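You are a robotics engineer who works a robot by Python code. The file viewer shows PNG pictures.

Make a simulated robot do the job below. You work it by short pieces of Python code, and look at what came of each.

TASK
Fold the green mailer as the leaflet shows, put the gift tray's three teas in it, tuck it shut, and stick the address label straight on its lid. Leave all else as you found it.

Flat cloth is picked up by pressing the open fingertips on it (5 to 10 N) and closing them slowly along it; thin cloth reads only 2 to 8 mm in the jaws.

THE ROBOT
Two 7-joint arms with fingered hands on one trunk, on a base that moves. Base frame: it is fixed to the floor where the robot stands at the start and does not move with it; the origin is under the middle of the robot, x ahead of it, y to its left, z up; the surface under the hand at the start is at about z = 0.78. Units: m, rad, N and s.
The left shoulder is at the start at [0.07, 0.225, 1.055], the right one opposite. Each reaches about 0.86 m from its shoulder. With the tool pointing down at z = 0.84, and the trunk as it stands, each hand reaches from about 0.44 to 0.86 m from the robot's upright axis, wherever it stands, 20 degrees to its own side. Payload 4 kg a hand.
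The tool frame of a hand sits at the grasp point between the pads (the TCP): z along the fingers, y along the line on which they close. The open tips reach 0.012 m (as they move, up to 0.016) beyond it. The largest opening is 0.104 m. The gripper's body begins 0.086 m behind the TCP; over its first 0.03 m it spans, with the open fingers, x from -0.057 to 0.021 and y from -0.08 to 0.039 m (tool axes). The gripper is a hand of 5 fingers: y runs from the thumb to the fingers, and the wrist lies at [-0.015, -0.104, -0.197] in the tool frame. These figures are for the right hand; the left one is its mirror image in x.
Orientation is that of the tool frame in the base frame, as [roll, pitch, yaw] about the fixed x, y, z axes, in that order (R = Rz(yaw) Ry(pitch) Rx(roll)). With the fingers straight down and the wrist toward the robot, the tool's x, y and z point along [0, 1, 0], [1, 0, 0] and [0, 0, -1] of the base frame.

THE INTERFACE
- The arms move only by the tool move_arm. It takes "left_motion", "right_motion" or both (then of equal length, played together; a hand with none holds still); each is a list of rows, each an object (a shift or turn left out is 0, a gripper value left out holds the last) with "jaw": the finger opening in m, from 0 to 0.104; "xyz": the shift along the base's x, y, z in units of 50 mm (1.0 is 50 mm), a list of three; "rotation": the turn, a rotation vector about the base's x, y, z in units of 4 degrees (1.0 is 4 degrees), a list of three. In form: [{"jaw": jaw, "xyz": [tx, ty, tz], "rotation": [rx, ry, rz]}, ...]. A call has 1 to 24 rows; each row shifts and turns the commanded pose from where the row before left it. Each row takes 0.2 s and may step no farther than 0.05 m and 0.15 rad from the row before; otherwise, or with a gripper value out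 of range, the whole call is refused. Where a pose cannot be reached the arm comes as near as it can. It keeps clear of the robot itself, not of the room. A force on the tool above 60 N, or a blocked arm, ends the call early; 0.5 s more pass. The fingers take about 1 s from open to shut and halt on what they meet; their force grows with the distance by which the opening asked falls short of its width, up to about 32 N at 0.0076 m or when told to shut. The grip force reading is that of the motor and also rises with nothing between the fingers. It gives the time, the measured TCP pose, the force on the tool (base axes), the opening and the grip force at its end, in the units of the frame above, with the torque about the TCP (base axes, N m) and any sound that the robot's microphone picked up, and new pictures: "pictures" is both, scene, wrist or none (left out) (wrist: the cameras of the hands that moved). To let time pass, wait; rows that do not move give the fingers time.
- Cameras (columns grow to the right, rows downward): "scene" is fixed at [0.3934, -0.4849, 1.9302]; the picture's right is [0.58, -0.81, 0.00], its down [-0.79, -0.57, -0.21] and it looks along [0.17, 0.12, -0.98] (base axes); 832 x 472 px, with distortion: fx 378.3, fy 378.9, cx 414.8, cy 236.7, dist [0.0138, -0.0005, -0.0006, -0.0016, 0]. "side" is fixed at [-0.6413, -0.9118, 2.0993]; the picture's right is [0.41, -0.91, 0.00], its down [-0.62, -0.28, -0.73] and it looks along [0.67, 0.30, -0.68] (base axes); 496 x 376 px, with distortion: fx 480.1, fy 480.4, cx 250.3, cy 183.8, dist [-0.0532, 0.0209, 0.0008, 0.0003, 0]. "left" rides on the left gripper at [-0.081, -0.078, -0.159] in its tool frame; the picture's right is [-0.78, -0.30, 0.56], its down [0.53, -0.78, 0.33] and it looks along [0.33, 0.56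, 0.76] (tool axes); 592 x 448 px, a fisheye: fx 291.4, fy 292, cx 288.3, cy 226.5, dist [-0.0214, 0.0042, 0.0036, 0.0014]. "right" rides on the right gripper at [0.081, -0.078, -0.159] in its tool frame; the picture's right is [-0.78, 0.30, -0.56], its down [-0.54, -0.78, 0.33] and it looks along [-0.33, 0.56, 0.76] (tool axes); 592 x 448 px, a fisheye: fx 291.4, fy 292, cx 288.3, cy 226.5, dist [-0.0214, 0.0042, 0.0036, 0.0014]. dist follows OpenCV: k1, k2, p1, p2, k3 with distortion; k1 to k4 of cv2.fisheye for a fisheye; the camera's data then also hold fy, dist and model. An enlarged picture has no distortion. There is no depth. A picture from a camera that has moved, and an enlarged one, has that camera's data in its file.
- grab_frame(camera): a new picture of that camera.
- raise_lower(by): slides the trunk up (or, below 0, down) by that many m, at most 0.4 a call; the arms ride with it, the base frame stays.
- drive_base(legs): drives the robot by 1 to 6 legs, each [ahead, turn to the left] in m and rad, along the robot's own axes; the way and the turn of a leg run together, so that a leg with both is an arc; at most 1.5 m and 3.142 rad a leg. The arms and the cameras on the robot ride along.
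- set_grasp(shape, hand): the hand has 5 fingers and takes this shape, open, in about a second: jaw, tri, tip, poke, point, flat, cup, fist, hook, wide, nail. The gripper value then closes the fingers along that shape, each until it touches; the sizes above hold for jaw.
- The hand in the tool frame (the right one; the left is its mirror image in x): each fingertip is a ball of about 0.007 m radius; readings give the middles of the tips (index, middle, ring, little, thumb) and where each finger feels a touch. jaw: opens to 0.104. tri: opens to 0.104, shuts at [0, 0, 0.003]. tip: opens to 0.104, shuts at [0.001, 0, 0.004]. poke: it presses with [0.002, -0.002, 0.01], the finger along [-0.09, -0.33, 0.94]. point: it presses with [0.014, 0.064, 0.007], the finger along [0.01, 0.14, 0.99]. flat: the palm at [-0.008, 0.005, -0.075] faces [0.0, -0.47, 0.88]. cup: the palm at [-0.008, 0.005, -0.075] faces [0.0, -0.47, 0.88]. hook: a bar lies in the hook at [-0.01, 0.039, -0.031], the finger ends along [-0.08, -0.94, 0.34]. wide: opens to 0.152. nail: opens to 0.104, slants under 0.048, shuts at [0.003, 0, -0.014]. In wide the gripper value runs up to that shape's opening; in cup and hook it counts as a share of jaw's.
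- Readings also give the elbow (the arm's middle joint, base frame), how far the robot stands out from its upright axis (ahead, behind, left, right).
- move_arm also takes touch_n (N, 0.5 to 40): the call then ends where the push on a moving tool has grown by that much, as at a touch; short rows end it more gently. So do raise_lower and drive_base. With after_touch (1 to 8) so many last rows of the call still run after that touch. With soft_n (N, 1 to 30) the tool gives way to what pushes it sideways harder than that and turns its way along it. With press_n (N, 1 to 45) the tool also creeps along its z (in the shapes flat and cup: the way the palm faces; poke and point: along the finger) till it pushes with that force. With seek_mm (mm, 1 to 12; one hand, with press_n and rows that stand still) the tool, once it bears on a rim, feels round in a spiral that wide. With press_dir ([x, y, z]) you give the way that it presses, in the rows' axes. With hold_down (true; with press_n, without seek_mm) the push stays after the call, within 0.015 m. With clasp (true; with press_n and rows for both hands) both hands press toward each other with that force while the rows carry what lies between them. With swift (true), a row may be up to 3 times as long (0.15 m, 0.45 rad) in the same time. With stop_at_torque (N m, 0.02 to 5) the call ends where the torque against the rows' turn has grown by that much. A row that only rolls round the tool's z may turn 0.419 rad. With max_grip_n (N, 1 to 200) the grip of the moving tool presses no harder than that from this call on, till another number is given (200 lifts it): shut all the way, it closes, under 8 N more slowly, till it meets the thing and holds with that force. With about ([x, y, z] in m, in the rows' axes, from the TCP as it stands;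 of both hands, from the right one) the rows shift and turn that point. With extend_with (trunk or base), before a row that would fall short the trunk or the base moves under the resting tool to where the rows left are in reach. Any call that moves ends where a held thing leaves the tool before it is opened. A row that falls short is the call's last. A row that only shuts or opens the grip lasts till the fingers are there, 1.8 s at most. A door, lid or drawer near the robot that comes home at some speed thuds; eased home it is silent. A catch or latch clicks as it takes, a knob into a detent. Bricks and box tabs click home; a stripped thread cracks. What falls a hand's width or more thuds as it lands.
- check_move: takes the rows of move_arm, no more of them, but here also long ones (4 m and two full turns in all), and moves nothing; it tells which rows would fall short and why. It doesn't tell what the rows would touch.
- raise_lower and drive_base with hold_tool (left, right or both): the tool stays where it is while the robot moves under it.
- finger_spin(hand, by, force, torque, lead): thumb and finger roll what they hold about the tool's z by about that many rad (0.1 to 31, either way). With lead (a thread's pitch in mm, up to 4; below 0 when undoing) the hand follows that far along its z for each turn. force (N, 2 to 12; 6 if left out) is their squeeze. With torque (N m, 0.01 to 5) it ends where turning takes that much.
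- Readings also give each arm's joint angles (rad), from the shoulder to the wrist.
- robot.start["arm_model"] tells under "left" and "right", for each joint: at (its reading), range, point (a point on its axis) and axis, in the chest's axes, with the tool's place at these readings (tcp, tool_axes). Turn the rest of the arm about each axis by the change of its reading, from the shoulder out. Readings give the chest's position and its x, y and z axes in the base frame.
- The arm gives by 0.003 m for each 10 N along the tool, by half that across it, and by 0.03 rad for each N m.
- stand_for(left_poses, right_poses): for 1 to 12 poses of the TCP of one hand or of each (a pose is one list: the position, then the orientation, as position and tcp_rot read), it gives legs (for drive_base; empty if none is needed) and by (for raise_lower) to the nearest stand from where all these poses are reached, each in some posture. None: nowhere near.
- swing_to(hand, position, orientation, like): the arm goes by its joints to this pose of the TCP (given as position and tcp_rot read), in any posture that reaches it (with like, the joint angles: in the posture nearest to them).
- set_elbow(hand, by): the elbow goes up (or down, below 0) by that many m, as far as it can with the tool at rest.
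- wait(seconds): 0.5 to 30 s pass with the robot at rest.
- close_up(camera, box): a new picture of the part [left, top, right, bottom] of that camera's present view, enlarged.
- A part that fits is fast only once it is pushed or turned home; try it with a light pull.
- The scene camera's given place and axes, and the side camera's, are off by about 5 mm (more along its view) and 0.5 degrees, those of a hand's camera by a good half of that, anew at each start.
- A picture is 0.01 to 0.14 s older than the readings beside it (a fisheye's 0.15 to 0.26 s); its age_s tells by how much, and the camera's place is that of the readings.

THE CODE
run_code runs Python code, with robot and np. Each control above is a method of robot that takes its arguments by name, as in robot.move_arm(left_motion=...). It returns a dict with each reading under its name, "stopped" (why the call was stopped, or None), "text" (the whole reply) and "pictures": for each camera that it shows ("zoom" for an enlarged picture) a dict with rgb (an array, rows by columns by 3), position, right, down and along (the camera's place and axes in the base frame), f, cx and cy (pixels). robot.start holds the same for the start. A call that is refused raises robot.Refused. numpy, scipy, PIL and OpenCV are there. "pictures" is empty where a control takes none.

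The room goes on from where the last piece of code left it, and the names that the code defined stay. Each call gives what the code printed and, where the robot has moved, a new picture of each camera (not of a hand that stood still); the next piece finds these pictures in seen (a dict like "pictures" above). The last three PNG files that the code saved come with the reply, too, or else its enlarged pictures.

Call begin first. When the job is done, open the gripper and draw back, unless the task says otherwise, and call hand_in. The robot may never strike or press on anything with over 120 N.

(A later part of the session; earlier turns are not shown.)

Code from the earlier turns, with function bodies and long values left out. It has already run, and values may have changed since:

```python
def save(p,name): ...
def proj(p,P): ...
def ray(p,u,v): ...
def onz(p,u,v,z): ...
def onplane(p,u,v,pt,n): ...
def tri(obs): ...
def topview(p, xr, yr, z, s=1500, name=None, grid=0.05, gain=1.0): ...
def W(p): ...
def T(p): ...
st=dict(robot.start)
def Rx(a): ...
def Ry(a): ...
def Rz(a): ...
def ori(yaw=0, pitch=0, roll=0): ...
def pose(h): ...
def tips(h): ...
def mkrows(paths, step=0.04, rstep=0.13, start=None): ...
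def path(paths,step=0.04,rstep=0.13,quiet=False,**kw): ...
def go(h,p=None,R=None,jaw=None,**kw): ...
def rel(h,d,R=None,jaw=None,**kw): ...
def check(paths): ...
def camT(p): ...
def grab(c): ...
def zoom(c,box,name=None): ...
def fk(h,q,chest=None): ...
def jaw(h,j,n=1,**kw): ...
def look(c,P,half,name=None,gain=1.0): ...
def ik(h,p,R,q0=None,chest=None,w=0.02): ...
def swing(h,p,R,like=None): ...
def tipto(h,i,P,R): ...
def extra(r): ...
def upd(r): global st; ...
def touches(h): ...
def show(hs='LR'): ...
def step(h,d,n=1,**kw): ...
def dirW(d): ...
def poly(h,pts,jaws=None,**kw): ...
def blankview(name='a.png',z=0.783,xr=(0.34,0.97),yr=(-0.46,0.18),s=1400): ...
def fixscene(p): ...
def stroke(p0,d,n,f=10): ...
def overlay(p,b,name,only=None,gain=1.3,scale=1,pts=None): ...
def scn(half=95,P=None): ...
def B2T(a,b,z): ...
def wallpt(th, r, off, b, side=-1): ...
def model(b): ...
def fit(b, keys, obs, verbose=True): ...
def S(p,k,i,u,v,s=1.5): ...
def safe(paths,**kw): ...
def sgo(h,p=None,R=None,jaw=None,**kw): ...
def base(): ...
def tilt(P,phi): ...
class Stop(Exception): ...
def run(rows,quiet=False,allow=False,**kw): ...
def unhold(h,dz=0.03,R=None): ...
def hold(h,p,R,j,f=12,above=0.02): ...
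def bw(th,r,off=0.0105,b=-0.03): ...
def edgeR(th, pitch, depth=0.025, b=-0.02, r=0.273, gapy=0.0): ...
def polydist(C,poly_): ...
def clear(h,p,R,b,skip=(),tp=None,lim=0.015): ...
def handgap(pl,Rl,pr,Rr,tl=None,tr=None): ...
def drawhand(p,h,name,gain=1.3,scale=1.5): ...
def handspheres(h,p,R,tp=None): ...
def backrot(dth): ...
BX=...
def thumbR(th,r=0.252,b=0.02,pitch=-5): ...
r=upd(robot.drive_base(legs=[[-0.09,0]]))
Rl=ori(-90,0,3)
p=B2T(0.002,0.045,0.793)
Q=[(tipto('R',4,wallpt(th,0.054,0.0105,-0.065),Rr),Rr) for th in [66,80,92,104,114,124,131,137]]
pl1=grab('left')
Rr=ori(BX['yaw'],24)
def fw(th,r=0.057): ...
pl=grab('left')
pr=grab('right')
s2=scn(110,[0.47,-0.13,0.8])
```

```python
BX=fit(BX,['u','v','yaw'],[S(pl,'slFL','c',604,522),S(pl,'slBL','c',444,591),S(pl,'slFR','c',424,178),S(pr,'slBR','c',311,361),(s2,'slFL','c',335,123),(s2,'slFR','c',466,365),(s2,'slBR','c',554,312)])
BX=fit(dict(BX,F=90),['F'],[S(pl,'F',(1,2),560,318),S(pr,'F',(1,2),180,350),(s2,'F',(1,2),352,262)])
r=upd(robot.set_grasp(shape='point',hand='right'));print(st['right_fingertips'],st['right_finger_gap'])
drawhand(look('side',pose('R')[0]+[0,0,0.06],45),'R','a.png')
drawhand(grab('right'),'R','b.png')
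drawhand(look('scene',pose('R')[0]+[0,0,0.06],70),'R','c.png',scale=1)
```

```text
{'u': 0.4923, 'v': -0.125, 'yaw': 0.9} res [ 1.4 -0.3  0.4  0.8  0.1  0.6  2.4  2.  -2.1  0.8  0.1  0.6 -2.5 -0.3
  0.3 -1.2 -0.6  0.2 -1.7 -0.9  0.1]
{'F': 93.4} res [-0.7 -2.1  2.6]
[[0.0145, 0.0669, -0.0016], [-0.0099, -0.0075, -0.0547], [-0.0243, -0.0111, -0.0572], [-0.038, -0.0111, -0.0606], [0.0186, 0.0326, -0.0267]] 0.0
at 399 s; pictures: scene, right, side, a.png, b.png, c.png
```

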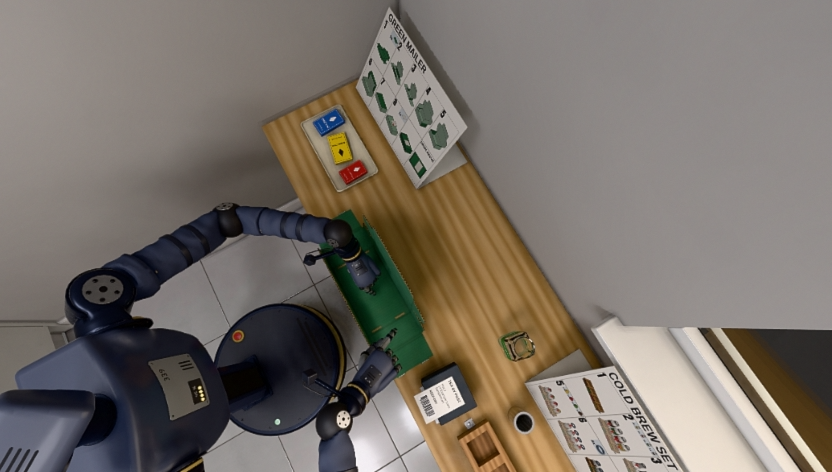

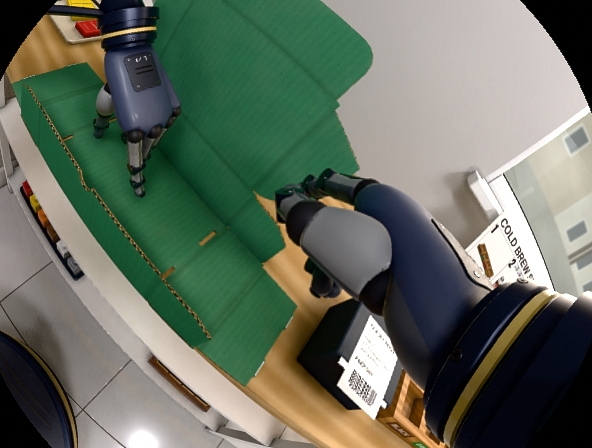

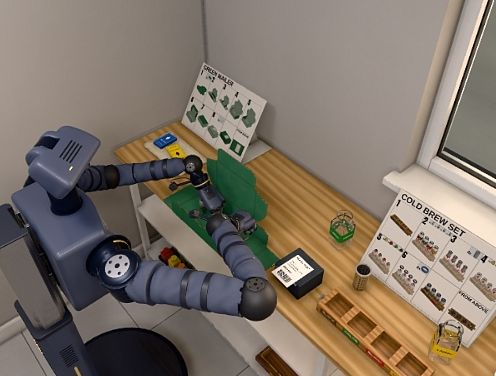

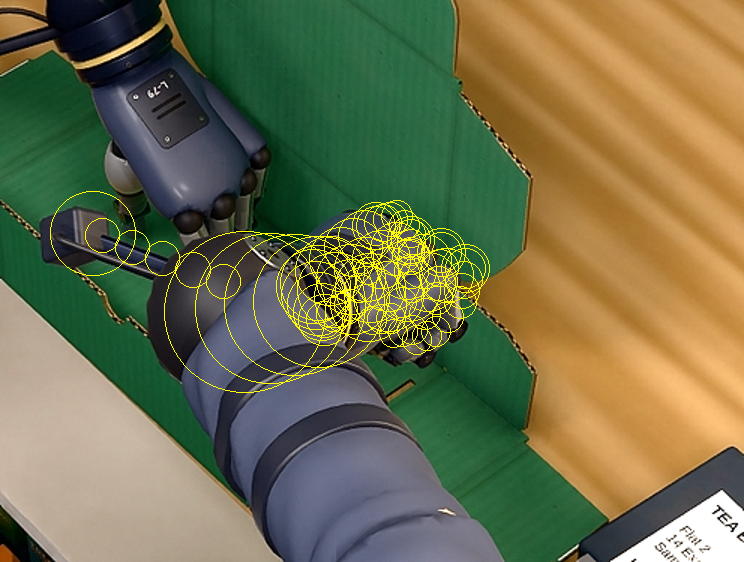

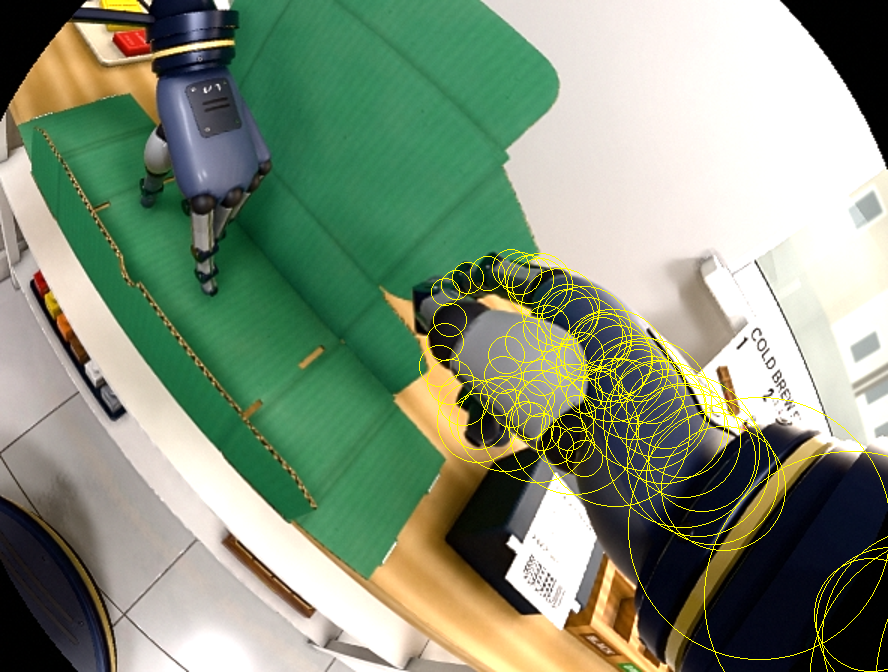

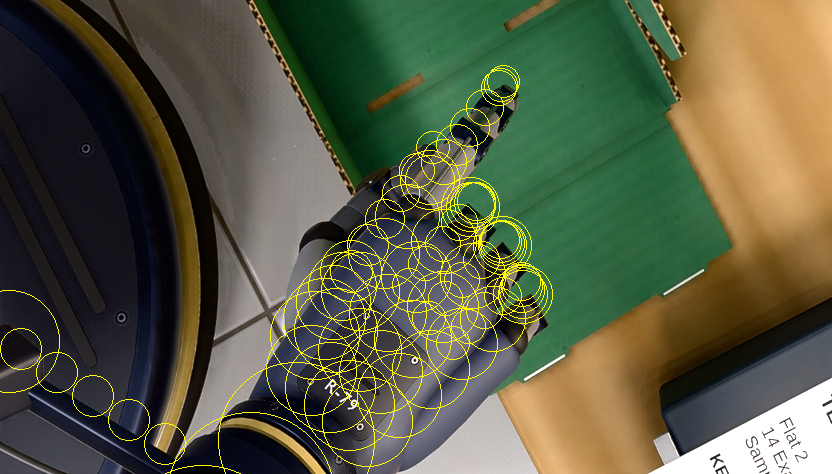

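```python
def earpt(nm,phi,r=0.052,s=0.038,off=0.0105,b=None):
    b=BX if b is None else b
    sg=-1 if nm[0]=='F' else 1;ss=1 if nm[1]=='L' else -1
    Rb=Rz(b['yaw']);A=Rb[:,0];Bv=Rb[:,1];Z=np.array([0,0,1.]);a=np.radians(b[nm[0]])
    d=sg*A*np.cos(a)+Z*np.sin(a);n=Z*np.cos(a)-sg*A*np.sin(a)
    h=np.array([b['u'],b['v'],0.783])+sg*A*0.075+ss*Bv*0.1128
    f=np.radians(phi);e=ss*Bv*np.cos(f)+n*np.sin(f);m=n*np.cos(f)-ss*Bv*np.sin(f)
    return h+d*s+e*r-m*off
def earplan(h,nm,phis,orif,verbose=True,**kw):
    Q=[]
    for f in phis:
        R=orif(f);p=tipto(h,0,earpt(nm,f,**kw),R);Q.append((p,R))
        if verbose:
            o='L' if h=='R' else 'R'
            g=handgap(*pose('L'),p,R) if h=='R' else handgap(p,R,*pose('R'))
            print(f,clear(h,p,R,dict(BX,**{'e'+nm:max(f,0)}),lim=0.008),g)
    return Q
oFR=lambda f: ori(np.interp(f,[0,60,130],[10,35,80]),np.interp(f,[0,130],[-3,-3]))
Q=earplan('R','FR',[-12,0,20,40,60,80,95,110,120,130],oFR)
check({'R':[(Q[0][0]+[0,0,0.06],Q[0][1])]+Q})
```

```text
-12 [] ('f0', 'f0', 163)
0 [('eFR', 'f0', 2)] ('f0', 'f0', 161)
20 [('eFR', 'f0', 2)] ('f0', 'tip0', 153)
40 [('eFR', 'f0', 3)] ('f0', 'tip0', 142)
60 [('eFR', 'f0', 3)] ('f0', 'tip0', 126)
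80 [('eFR', 'f0', 2)] ('f0', 'tip0', 109)
95 [('eFR', 'f0', 2)] ('f0', 'tip0', 95)
110 [('eFR', 'f0', 2)] ('f0', 'f0', 82)
120 [('eFR', 'f0', 2)] ('f0', 'tip0', 73)
130 [('eFR', 'f0', 2)] ('f0', 'tip0', 66)
CHECK right hand would fall short: row 1, 2 (row 1: joint 4 at its end (1 is at the shoulder); short by 0.031 m and 0.07 rad; another posture of the arm reaches the last pose; with extend_with the robot looks for a place from which the rows are in reach)
right fingertips at the last pose, as now bent (base frame): [[0.332, -0.39, 0.819], [0.311, -0.462, 0.876], [0.322, -0.473, 0.878], [0.332, -0.481, 0.882], [0.311, -0.414, 0.844]]
at 399 s; pictures: scene, side
```

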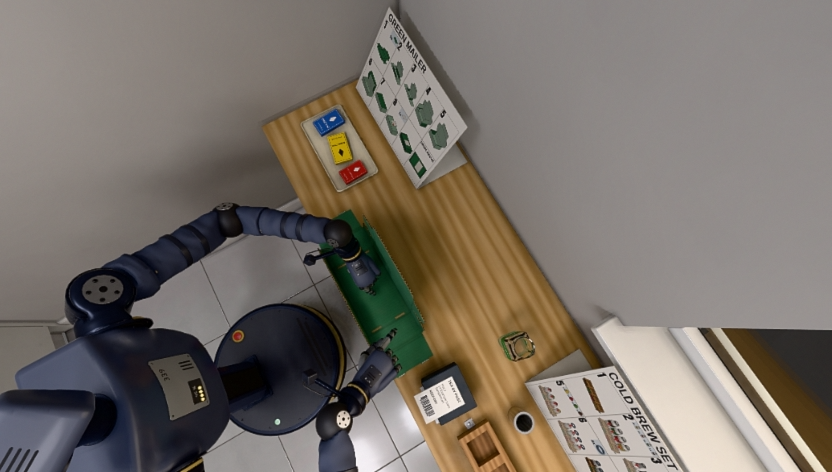

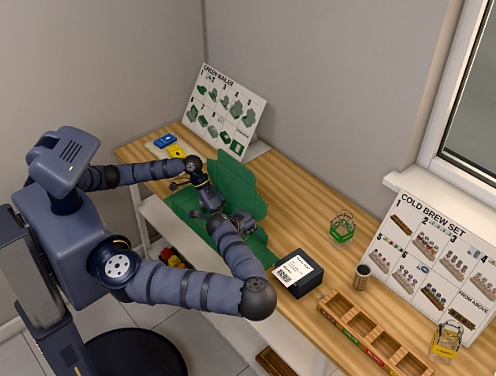

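```python
oFR=lambda f: ori(np.interp(f,[0,60,130],[45,55,80]),-8)
Q=earplan('R','FR',[-12,0,20,40,60,80,95,110,120,130],oFR)
safe({'R':[(Q[0][0]+[0,0,0.06],Q[0][1]),Q[0]]})
safe({'R':Q[1:5]})
r=upd(robot.wait(seconds=0.6));print(np.round(T(r['right_mean force']),2),touches('R'))
overlay(grab('left'),dict(BX,eFR=60),'a.png',scale=1.5);overlay(grab('right'),dict(BX,eFR=60),'b.png',scale=1.5)
```

```text
-12 [] ('f0', 'f0', 160)
0 [('eFR', 'f0', 1)] ('f0', 'f0', 158)
20 [('eFR', 'f0', 1)] ('f0', 'f0', 151)
40 [('eFR', 'f0', 1)] ('f0', 'f0', 140)
60 [('eFR', 'f0', 1)] ('f0', 'f0', 125)
80 [('eFR', 'f0', 1)] ('f0', 'f0', 107)
95 [('eFR', 'f0', 1)] ('f0', 'f0', 94)
110 [('eFR', 'f0', 1)] ('f0', 'f0', 80)
120 [('eFR', 'f0', 1)] ('f0', 'f0', 72)
130 [('eFR', 'f0', 1)] ('f0', 'f0', 65)
  >> left_still pressing with: 15
R p [ 0.3636 -0.3452  0.8289] z [-0.09 -0.1  -0.99] y [ 0.7   0.7  -0.14] F [ 0.1 -0.5  0.1] gap 0.0 gf 0.0 point touch None
  >> left_still pressing with: 15
R p [ 0.4355 -0.3347  0.825 ] z [-0.09 -0.12 -0.99] y [ 0.57  0.81 -0.15] F [-1.  -0.8 -0.4] gap 0.0961 gf 0.0 point touch [[0.014, 0.0672, -0.0172], None, None, None, None]
[-0.78 -0.85 -0.56] [[0.0126, 0.0686, -0.0176], None, None, None, None]
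at 403 s; pictures: scene, right, side, a.png, b.png
```

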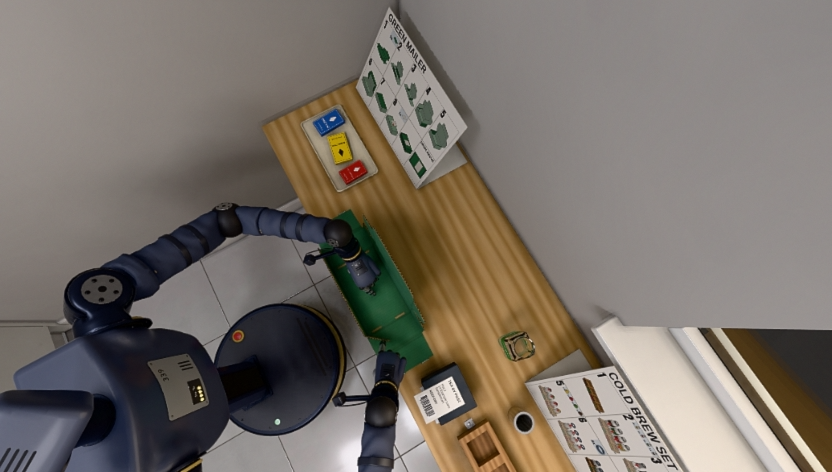

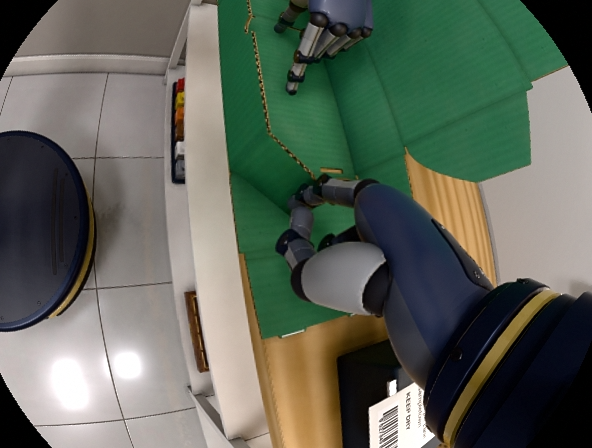

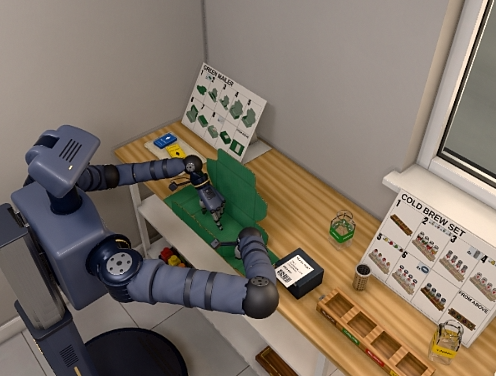

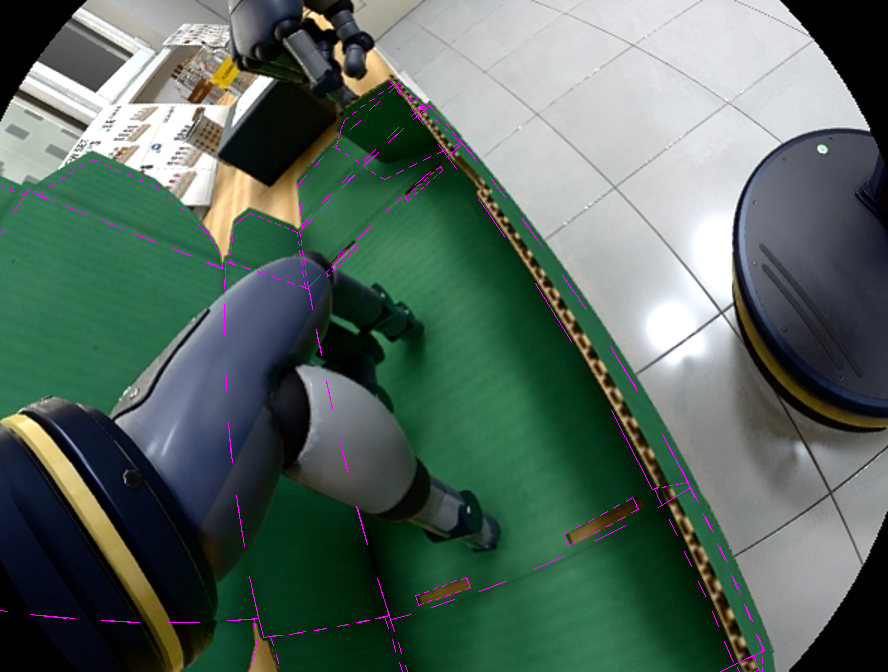

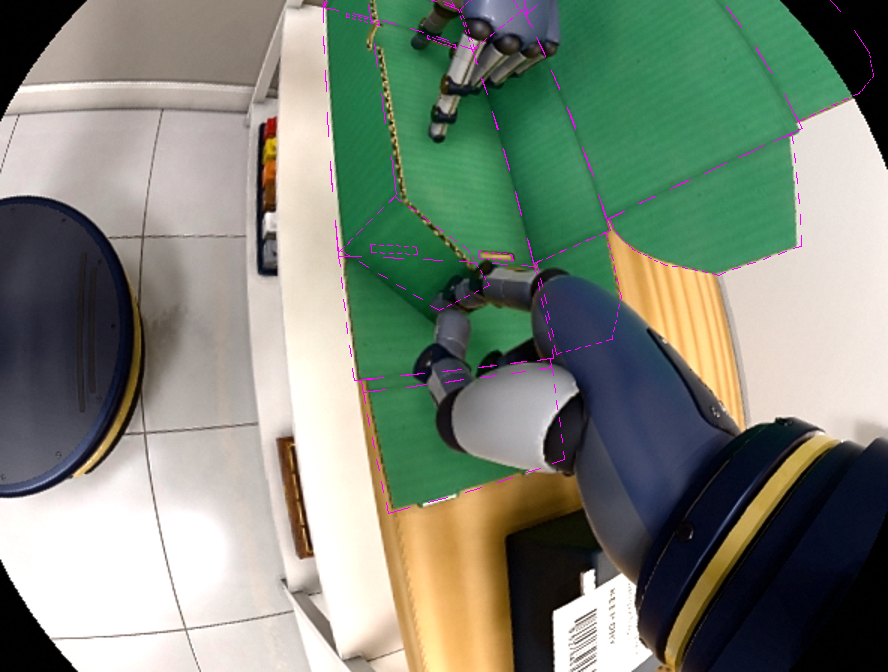

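```python
safe({'R':Q[5:]})
pl1=grab('left');overlay(pl1,dict(BX,eFR=130),'a.png',scale=1.5)
safe({'R':[Q[8],Q[7],Q[6],Q[5],Q[4],(Q[4][0]+[0,-0.01,0.07],Q[4][1])]})
pr=grab('right');overlay(pr,dict(BX,eFR=90),'b.png',scale=1.5)
s2=scn(70,B2T(-0.03,-0.1,0.82));overlay(s2,dict(BX,eFR=90),'c.png')
```

```text
>> left_still pressing with: 15
R p [ 0.4703 -0.2828  0.8263] z [-0.02 -0.13 -0.99] y [ 0.17  0.98 -0.14] F [-0.3 -0.6  0.3] gap 0.0961 gf 0.0 point touch [[0.0194, 0.0691, -0.0025], None, None, None, None]
  >> left_still pressing with: 15
R p [ 0.4338 -0.344   0.8988] z [-0.08 -0.11 -0.99] y [ 0.57  0.81 -0.14] F [ 0.4 -0.2 -0.6] gap 0.0 gf 0.0 point touch None
at 406 s; pictures: scene, right, side, a.png, b.png, c.png
```

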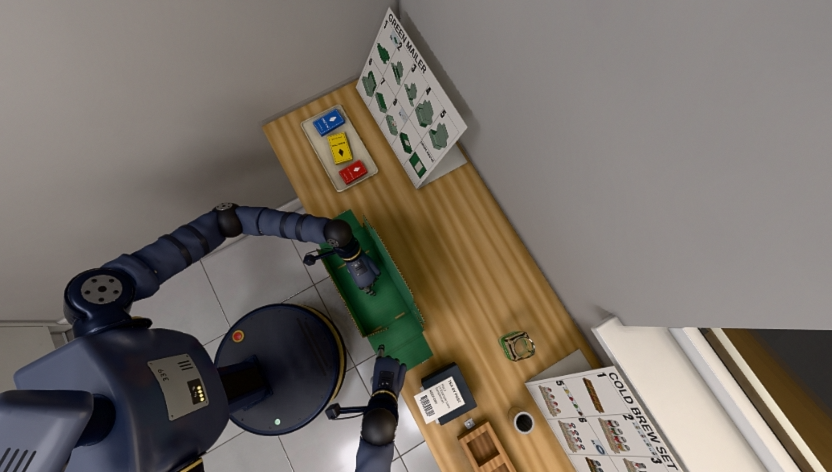

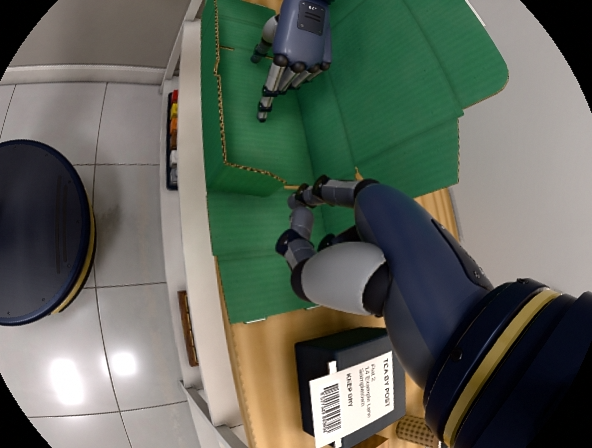

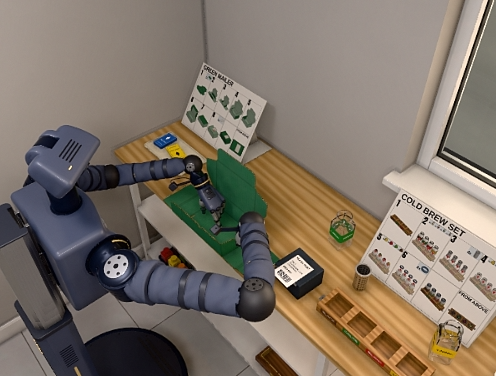

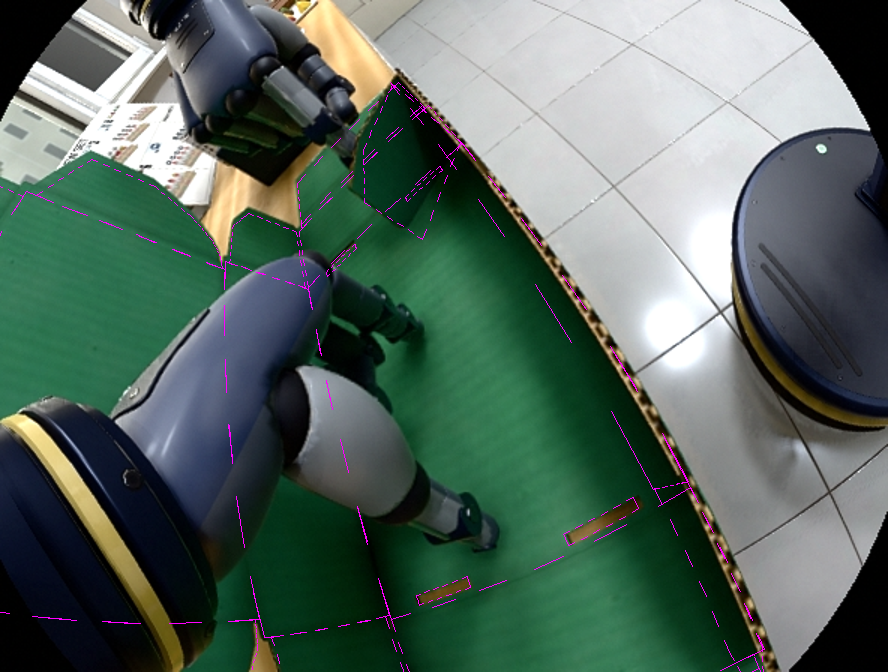

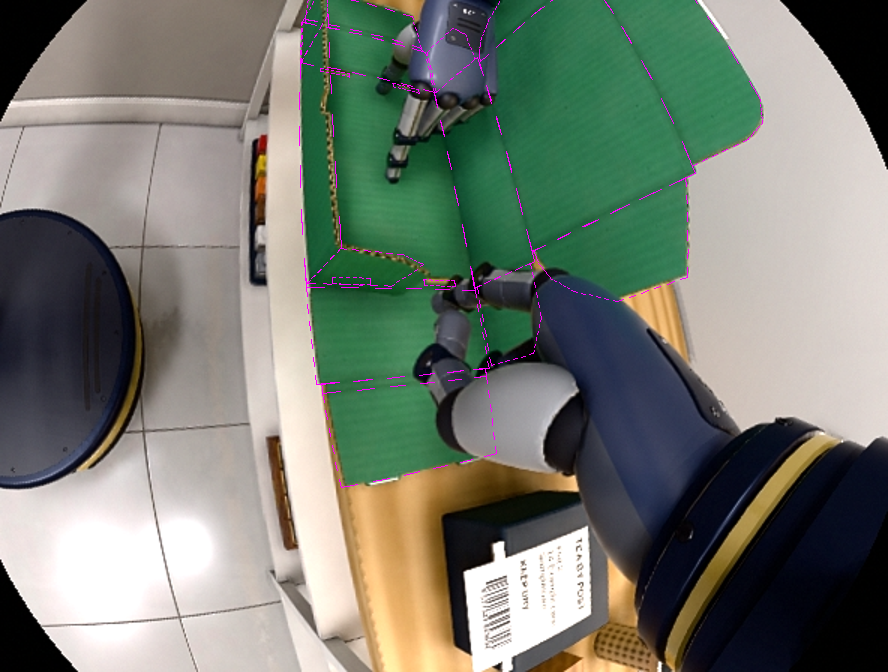

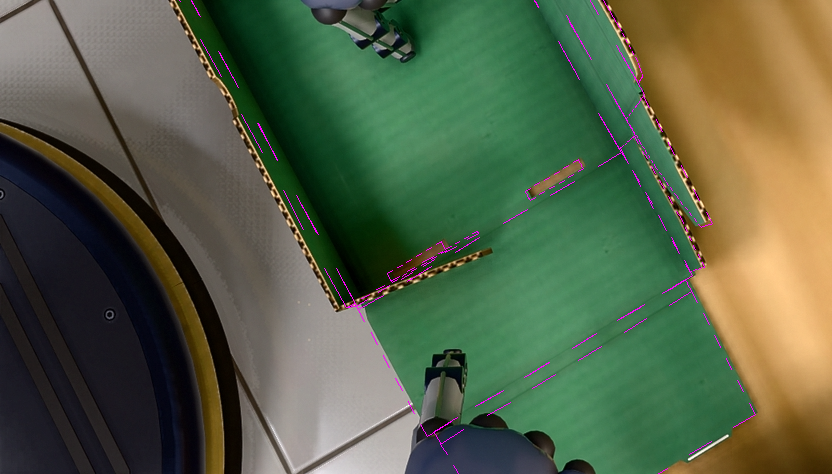

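```python
BX=fit(dict(BX,eFR=82),['F','eFR'],[(s2,'F',(1,2),280,197),(s2,'eFR',2,490,250),(s2,'eFR',4,343,305)])
Q=earplan('R','FR',[65,85,105,120,130,138],oFR,verbose=False)
safe({'R':[(Q[0][0]+[0,0,0.05],Q[0][1]),Q[0]]},quiet=True)
safe({'R':Q[1:]})
safe({'R':Q[-2::-1]+[(Q[0][0]+[0,-0.03,0.07],Q[0][1])]})
s2=scn(70,B2T(-0.0,-0.1,0.82));overlay(s2,dict(BX,eFR=90),'c.png')
for oBR in [lambda f: ori(np.interp(f,[0,45,90,135],[80,60,30,5]),np.interp(f,[0,135],[8,0])),
            lambda f: ori(np.interp(f,[0,45,90,135],[100,80,60,50]),np.interp(f,[0,135],[8,8]),np.interp(f,[0,45,135],[0,-10,-20]))]:
    Q=earplan('R','BR',[-15,0,20,45,70,90,110,125,137],oBR)
```

```text
{'F': 92.7, 'eFR': 81.4} res [-1.8 -2.5  0.3  0.2  0.1 -2.   0. ]
  >> left_still pressing with: 15
  >> left_still pressing with: 15
R p [ 0.465  -0.2691  0.8285] z [-0.03 -0.14 -0.99] y [ 0.18  0.97 -0.14] F [ 1.1 -0.4  0.7] gap 0.0961 gf 0.1 point touch [[0.0177, 0.068, -0.003], None, None, None, None]
  >> left_still pressing with: 15
R p [ 0.442  -0.3597  0.8994] z [-0.07 -0.11 -0.99] y [ 0.54  0.83 -0.13] F [ 0.7 -0.7  0.3] gap 0.0961 gf 0.0 point touch None
-15 [] ('f0', 'tip0', 166)
0 [('eBR', 'f0', 1)] ('f0', 'tip0', 163)
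20 [('eBR', 'f0', 2)] ('f0', 'tip0', 155)
45 [('eBR', 'f0', 2)] ('f0', 'tip0', 140)
70 [('eBR', 'f0', 2)] ('f0', 'tip0', 120)
90 [('eBR', 'f0', 3)] ('f0', 'tip0', 103)
110 [('eFR', 'thumb', 3), ('eBR', 'f0', 3)] ('f0', 'tip0', 85)
125 [('eBR', 'f0', 3)] ('f0', 'tip0', 74)
137 [('eBR', 'f0', 3)] ('f0', 'tip4', 62)
-15 [] ('palm', 'f0', 166)
0 [('eBR', 'f0', 1)] ('f0', 'tip0', 163)
20 [('eBR', 'f0', 0)] ('f0', 'tip0', 155)
45 [('eBR', 'f0', -1)] ('f0', 'tip0', 140)
70 [('eBR', 'f0', 0)] ('f0', 'tip0', 120)
90 [('eBR', 'f0', 1)] ('f0', 'tip0', 103)
110 [('eBR', 'f0', 2)] ('f0', 'f0', 85)
125 [('eFR', 'thumb', 6), ('eBR', 'tip0', 3)] ('f0', 'f0', 73)
137 [('eFR', 'thumb', 3), ('eBR', 'tip0', 3)] ('f0', 'f0', 66)
at 411 s; pictures: scene, right, side, c.png
```

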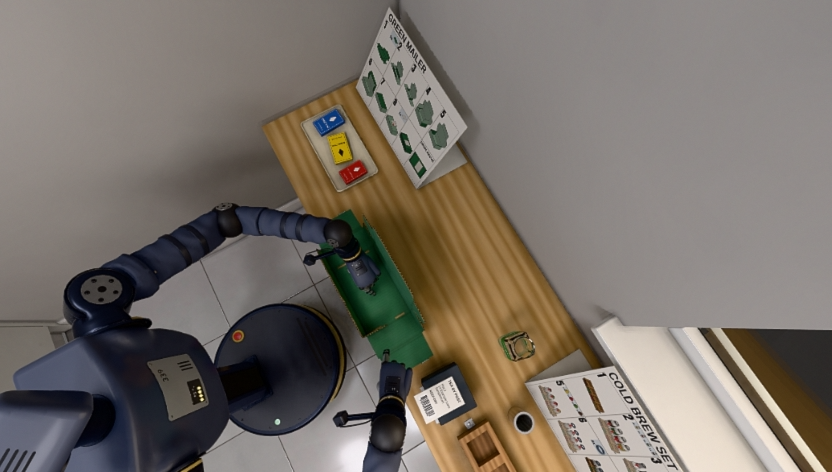

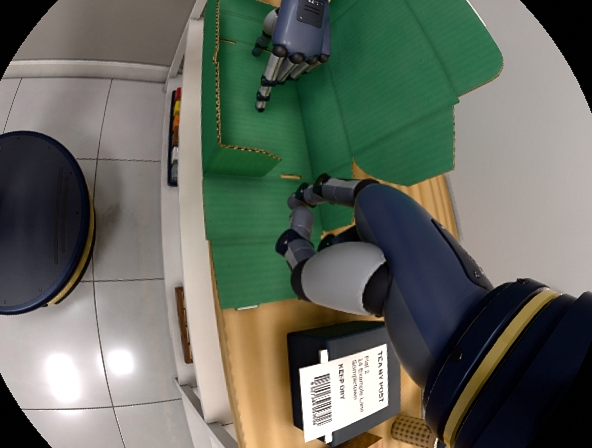

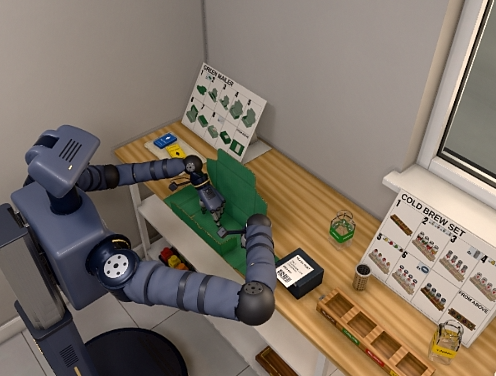

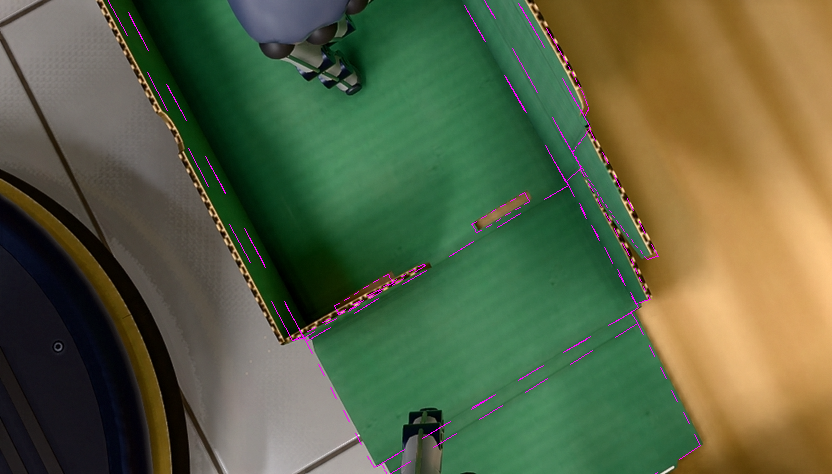

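```python
BX.update(eFR=90,F=91)
oBR=lambda f: ori(np.interp(f,[0,45,90,135],[80,60,35,15]),np.interp(f,[0,60,100,135],[8,0,-6,-6]))
Q=earplan('R','BR',[-15,0,20,45,70,90,110,125,137],oBR,s=0.040)
A=[(Q[0][0]+[-0.03,-0.06,0.07],Q[0][1]),(Q[0][0]+[0.003,-0.05,0.04],Q[0][1]),(Q[0][0]+[0.003,-0.04,0.0],Q[0][1]),Q[0]]
print([clear('R',*q,BX) for q in A])
safe({'R':A})
save(grab('right'),'a.png')
safe({'R':Q[1:6]})
overlay(grab('right'),dict(BX,eBR=90),'b.png',scale=1.5)
s2=scn(70,B2T(-0.0,-0.1,0.82));overlay(s2,dict(BX,eBR=90),'c.png')
```

```text
-15 [] ('palm', 'f0', 166)
0 [('eBR', 'f0', 1)] ('f0', 'tip0', 163)
20 [('eBR', 'f0', 2)] ('f0', 'tip0', 155)
45 [('eBR', 'f0', 2)] ('f0', 'tip0', 140)
70 [('eBR', 'f0', 2)] ('f0', 'tip0', 121)
90 [('eBR', 'f0', 1)] ('f0', 'tip0', 103)
110 [('eBR', 'f0', 1)] ('f0', 'tip0', 86)
125 [('eBR', 'f0', 1)] ('f0', 'tip0', 75)
137 [('eBR', 'f0', 1)] ('f0', 'tip0', 68)
[[], [], [], [('eBR', 'tip4', 13)]]
  >> left_still pressing with: 15
R p [ 0.6026 -0.3465  0.8083] z [ 0.02  0.13 -0.99] y [0.17 0.98 0.13] F [ 0.  -0.1 -0.5] gap 0.0961 gf 0.1 point touch None
  >> left_still pressing with: 15
R p [ 0.4815 -0.2951  0.835 ] z [-0.06 -0.04 -1.  ] y [ 0.82  0.57 -0.07] F [ 0.1 -1.1  1. ] gap 0.0961 gf 0.1 point touch [[0.0183, 0.069, -0.0034], None, None, None, None]
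at 416 s; pictures: scene, right, left, side, a.png, b.png, c.png
```

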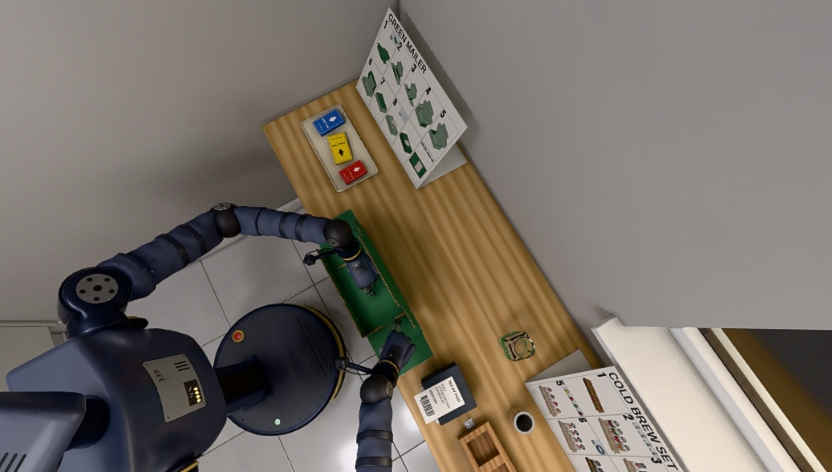

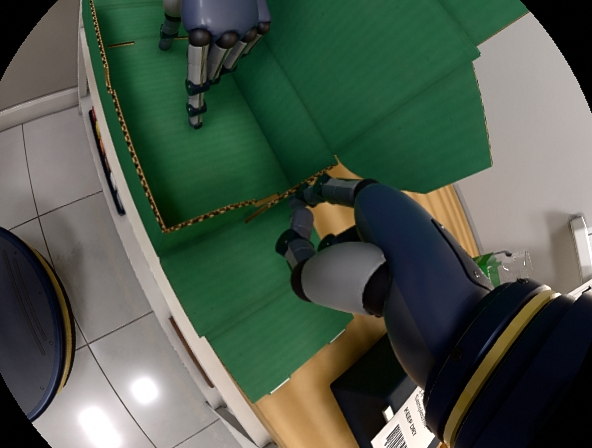

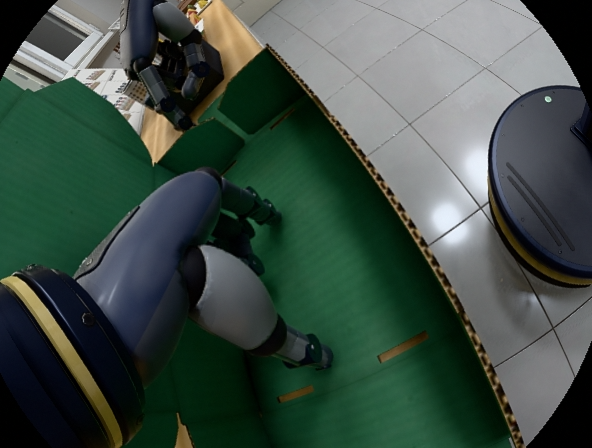

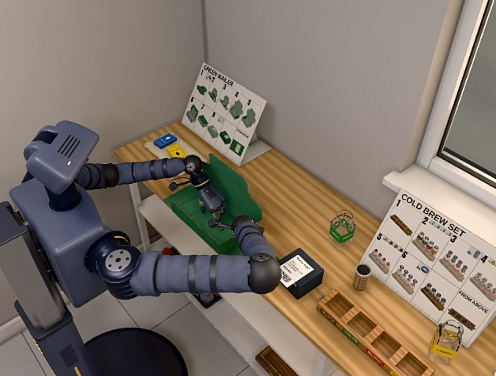

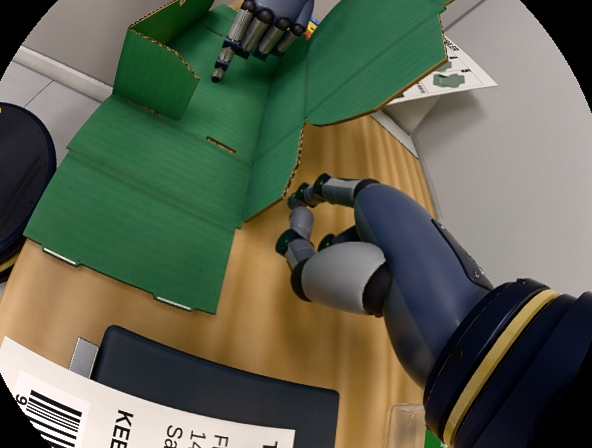

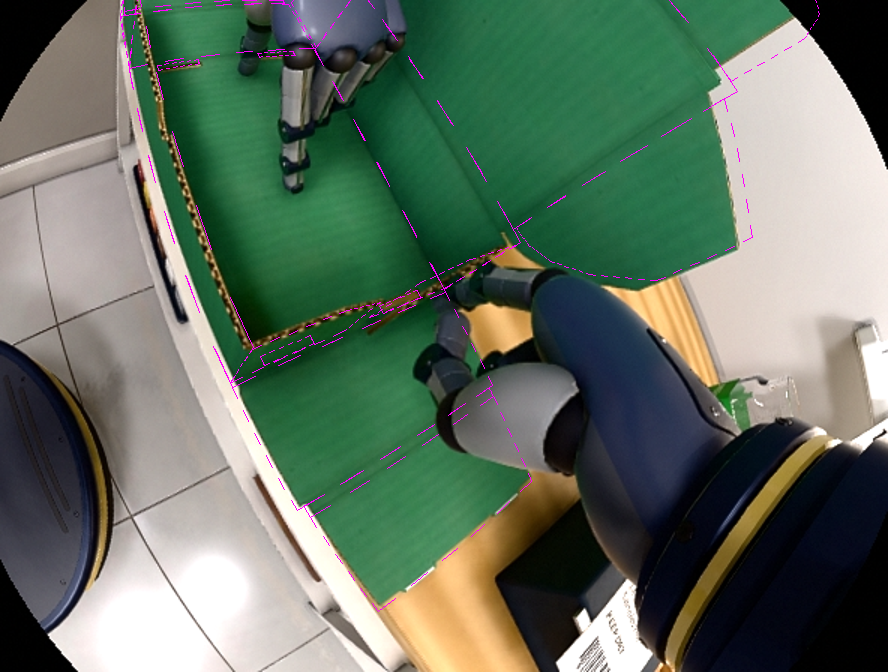

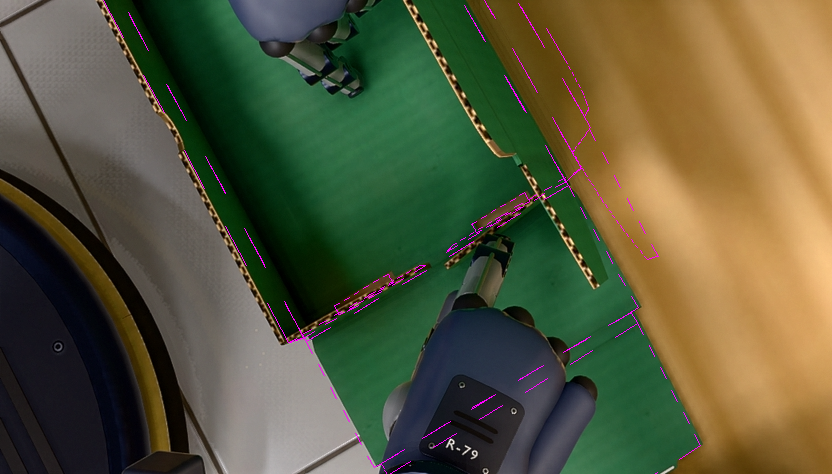

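```python
BX.update(B=90)
Q=earplan('R','BR',[90,105,120,130,138],oBR,s=0.040)
safe({'R':Q})
overlay(grab('right'),dict(BX,eBR=135),'b.png',scale=1.5)
Qb=earplan('R','BR',[125,105,85,65],oBR,s=0.040,verbose=False)
safe({'R':Qb+[(Qb[-1][0]+[-0.02,-0.04,0.06],Qb[-1][1])]})
s2=scn(70,B2T(-0.0,-0.1,0.82));overlay(s2,dict(BX,eBR=90),'c.png')
```

```text
90 [('eBR', 'f0', 2)] ('f0', 'tip0', 98)
105 [('eBR', 'f0', 1)] ('f0', 'tip0', 84)
120 [('eFR', 'thumb', 4), ('eBR', 'f0', 0)] ('f0', 'tip0', 72)
130 [('eBR', 'f0', 0)] ('f0', 'tip0', 65)
138 [('eBR', 'f0', 0)] ('f0', 'tip0', 61)
  >> left_still pressing with: 15
R p [ 0.467  -0.2379  0.8288] z [-0.1  -0.03 -0.99] y [ 0.96  0.25 -0.11] F [-1.5 -0.6  0.4] gap 0.0002 gf 0.2 point touch [[0.0194, 0.0694, -0.0037], None, None, None, None]
  >> left_still pressing with: 15
R p [ 0.4779 -0.3628  0.8868] z [-0.01 -0.01 -1.  ] y [ 0.65  0.76 -0.01] F [-0.  -0.9  0.2] gap 0.0002 gf 0.0 point touch None
at 420 s; pictures: scene, right, side, b.png, c.png
```

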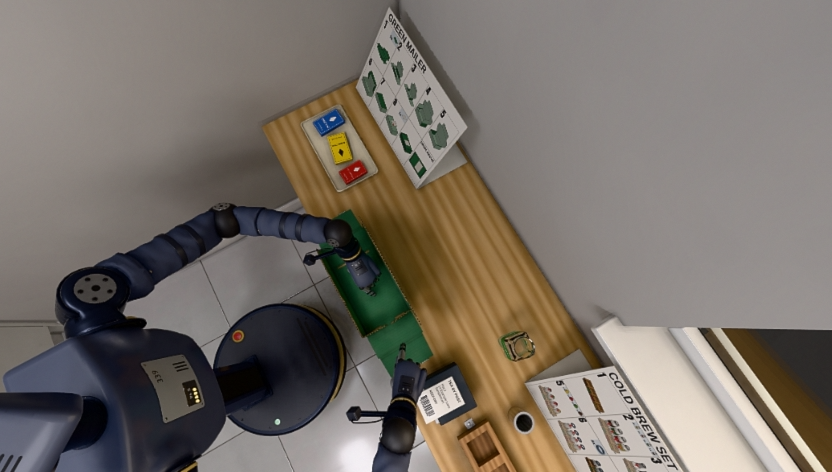

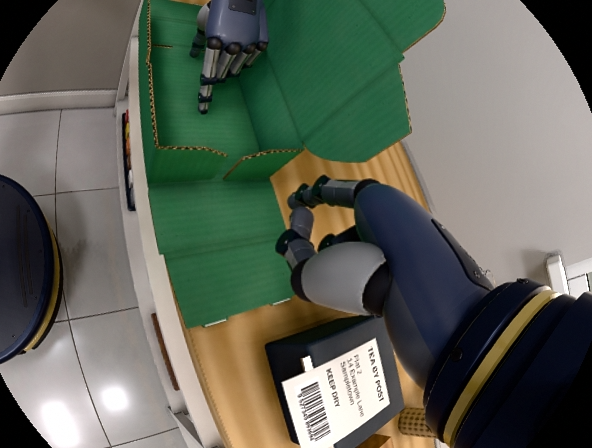

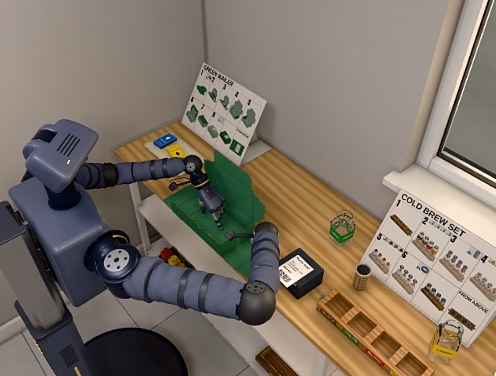

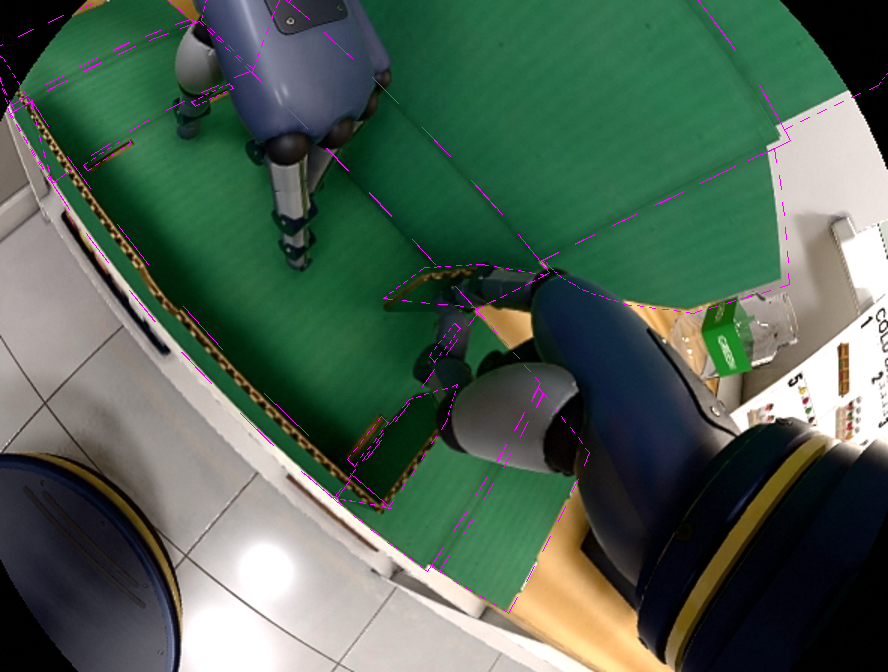

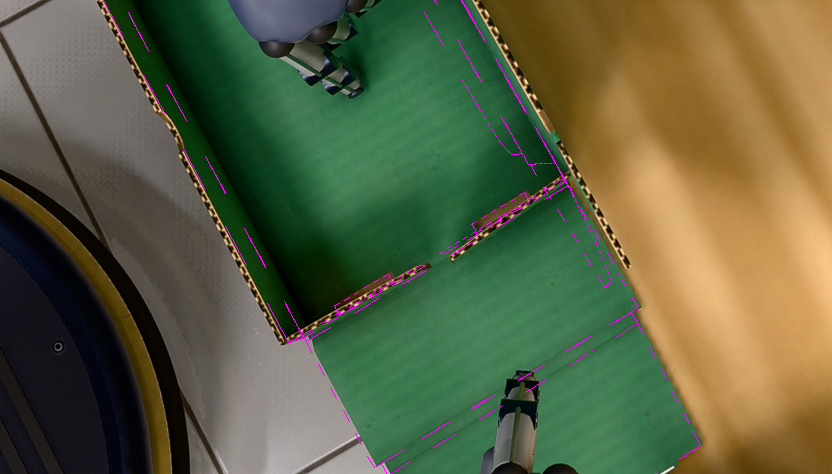

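```python
BX.update(B=86,eBR=87)
unhold('L',0.11)
safe({'L':[(B2T(-0.03,0.20,0.93),ori(-55,-5))]})
upd(robot.set_grasp(shape='tip',hand='right'));upd(robot.set_grasp(shape='point',hand='left'))
Rr=ori(90,0,-3);p=B2T(-0.005,-0.028,0.793)
jaw('R',0.085,quiet=True)
print(clear('R',p,Rr,BX,skip=('base',)))
safe({'R':[(B2T(-0.015,-0.16,0.92),ori(75,0,-3)),(p+[0,0,0.11],Rr)]})
hold('R',p,Rr,0.085,f=12)
oFL=lambda f: ori(-np.interp(f,[0,60,130],[45,55,80]),-8)
pr=grab('right');pl=grab('left');overlay(pr,BX,'a.png',scale=1.5);overlay(pl,BX,'b.png',scale=1.5)
Q=earplan('L','FL',[-12,0,20,40,60,80,95,110,120,130,137],oFL)
check({'L':[(Q[0][0]+[0,0,0.06],Q[0][1])]+Q})
```

```text
>> stopped in row 3 (left hand): the held thing left the tool; the commanded pose is now the measured one
L p [0.4586 0.0746 0.9299] z [-0.05  0.06 -1.  ] y [ 0.57 -0.82 -0.08] F [ 0.6 -0.2 -0.3] gap 0.0948 gf 0.0 tip touch None
[]
R p [ 0.4845 -0.1522  0.9031] z [ 0.05  0.   -1.  ] y [-0.  1.  0.] F [-0.1 -1.4 -0.7] gap 0.0855 gf 0.1 tip touch None
  >> stopped in row 7 (right hand): the force on the tool changed by as much as was asked; the commanded pose now lies on the row's line, as far along as the tool got
  >> right_still pressing with: 12
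R p [ 0.4902 -0.1536  0.7947] z [ 0.06  0.01 -1.  ] y [0.01 1.   0.01] F [-1.5 -0.9 13.5] gap 0.0853 gf 0.1 tip touch [[0.0029, 0.0541, 0.0094], None, None, None, [0.0027, -0.0577, 0.0105]]
-12 [] ('f0', 'f0', 146)
0 [('eFL', 'f0', 1)] ('f0', 'f0', 144)
20 [('eFL', 'f0', 0)] ('f0', 'f0', 136)
40 [('eFL', 'f0', 0)] ('f0', 'f0', 125)
60 [('eFL', 'f0', 0)] ('f0', 'f0', 110)
80 [('eFL', 'f0', 0)] ('f0', 'f0', 93)
95 [('eFL', 'f0', 1)] ('f0', 'f0', 79)
110 [('eFL', 'f0', 1)] ('f0', 'f0', 66)
120 [('eFL', 'f0', 1)] ('f0', 'f0', 57)
130 [('eFL', 'f0', 1)] ('f0', 'f0', 50)
137 [('eFL', 'f0', 2)] ('f0', 'f0', 46)
CHECK every row is in reach
left fingertips at the last pose, as now bent (base frame): [[0.399, -0.234, 0.821], [0.437, -0.185, 0.89], [0.452, -0.187, 0.895], [0.464, -0.19, 0.9], [0.401, -0.21, 0.855]]
at 435 s; pictures: scene, right, left, side, a.png, b.png
```

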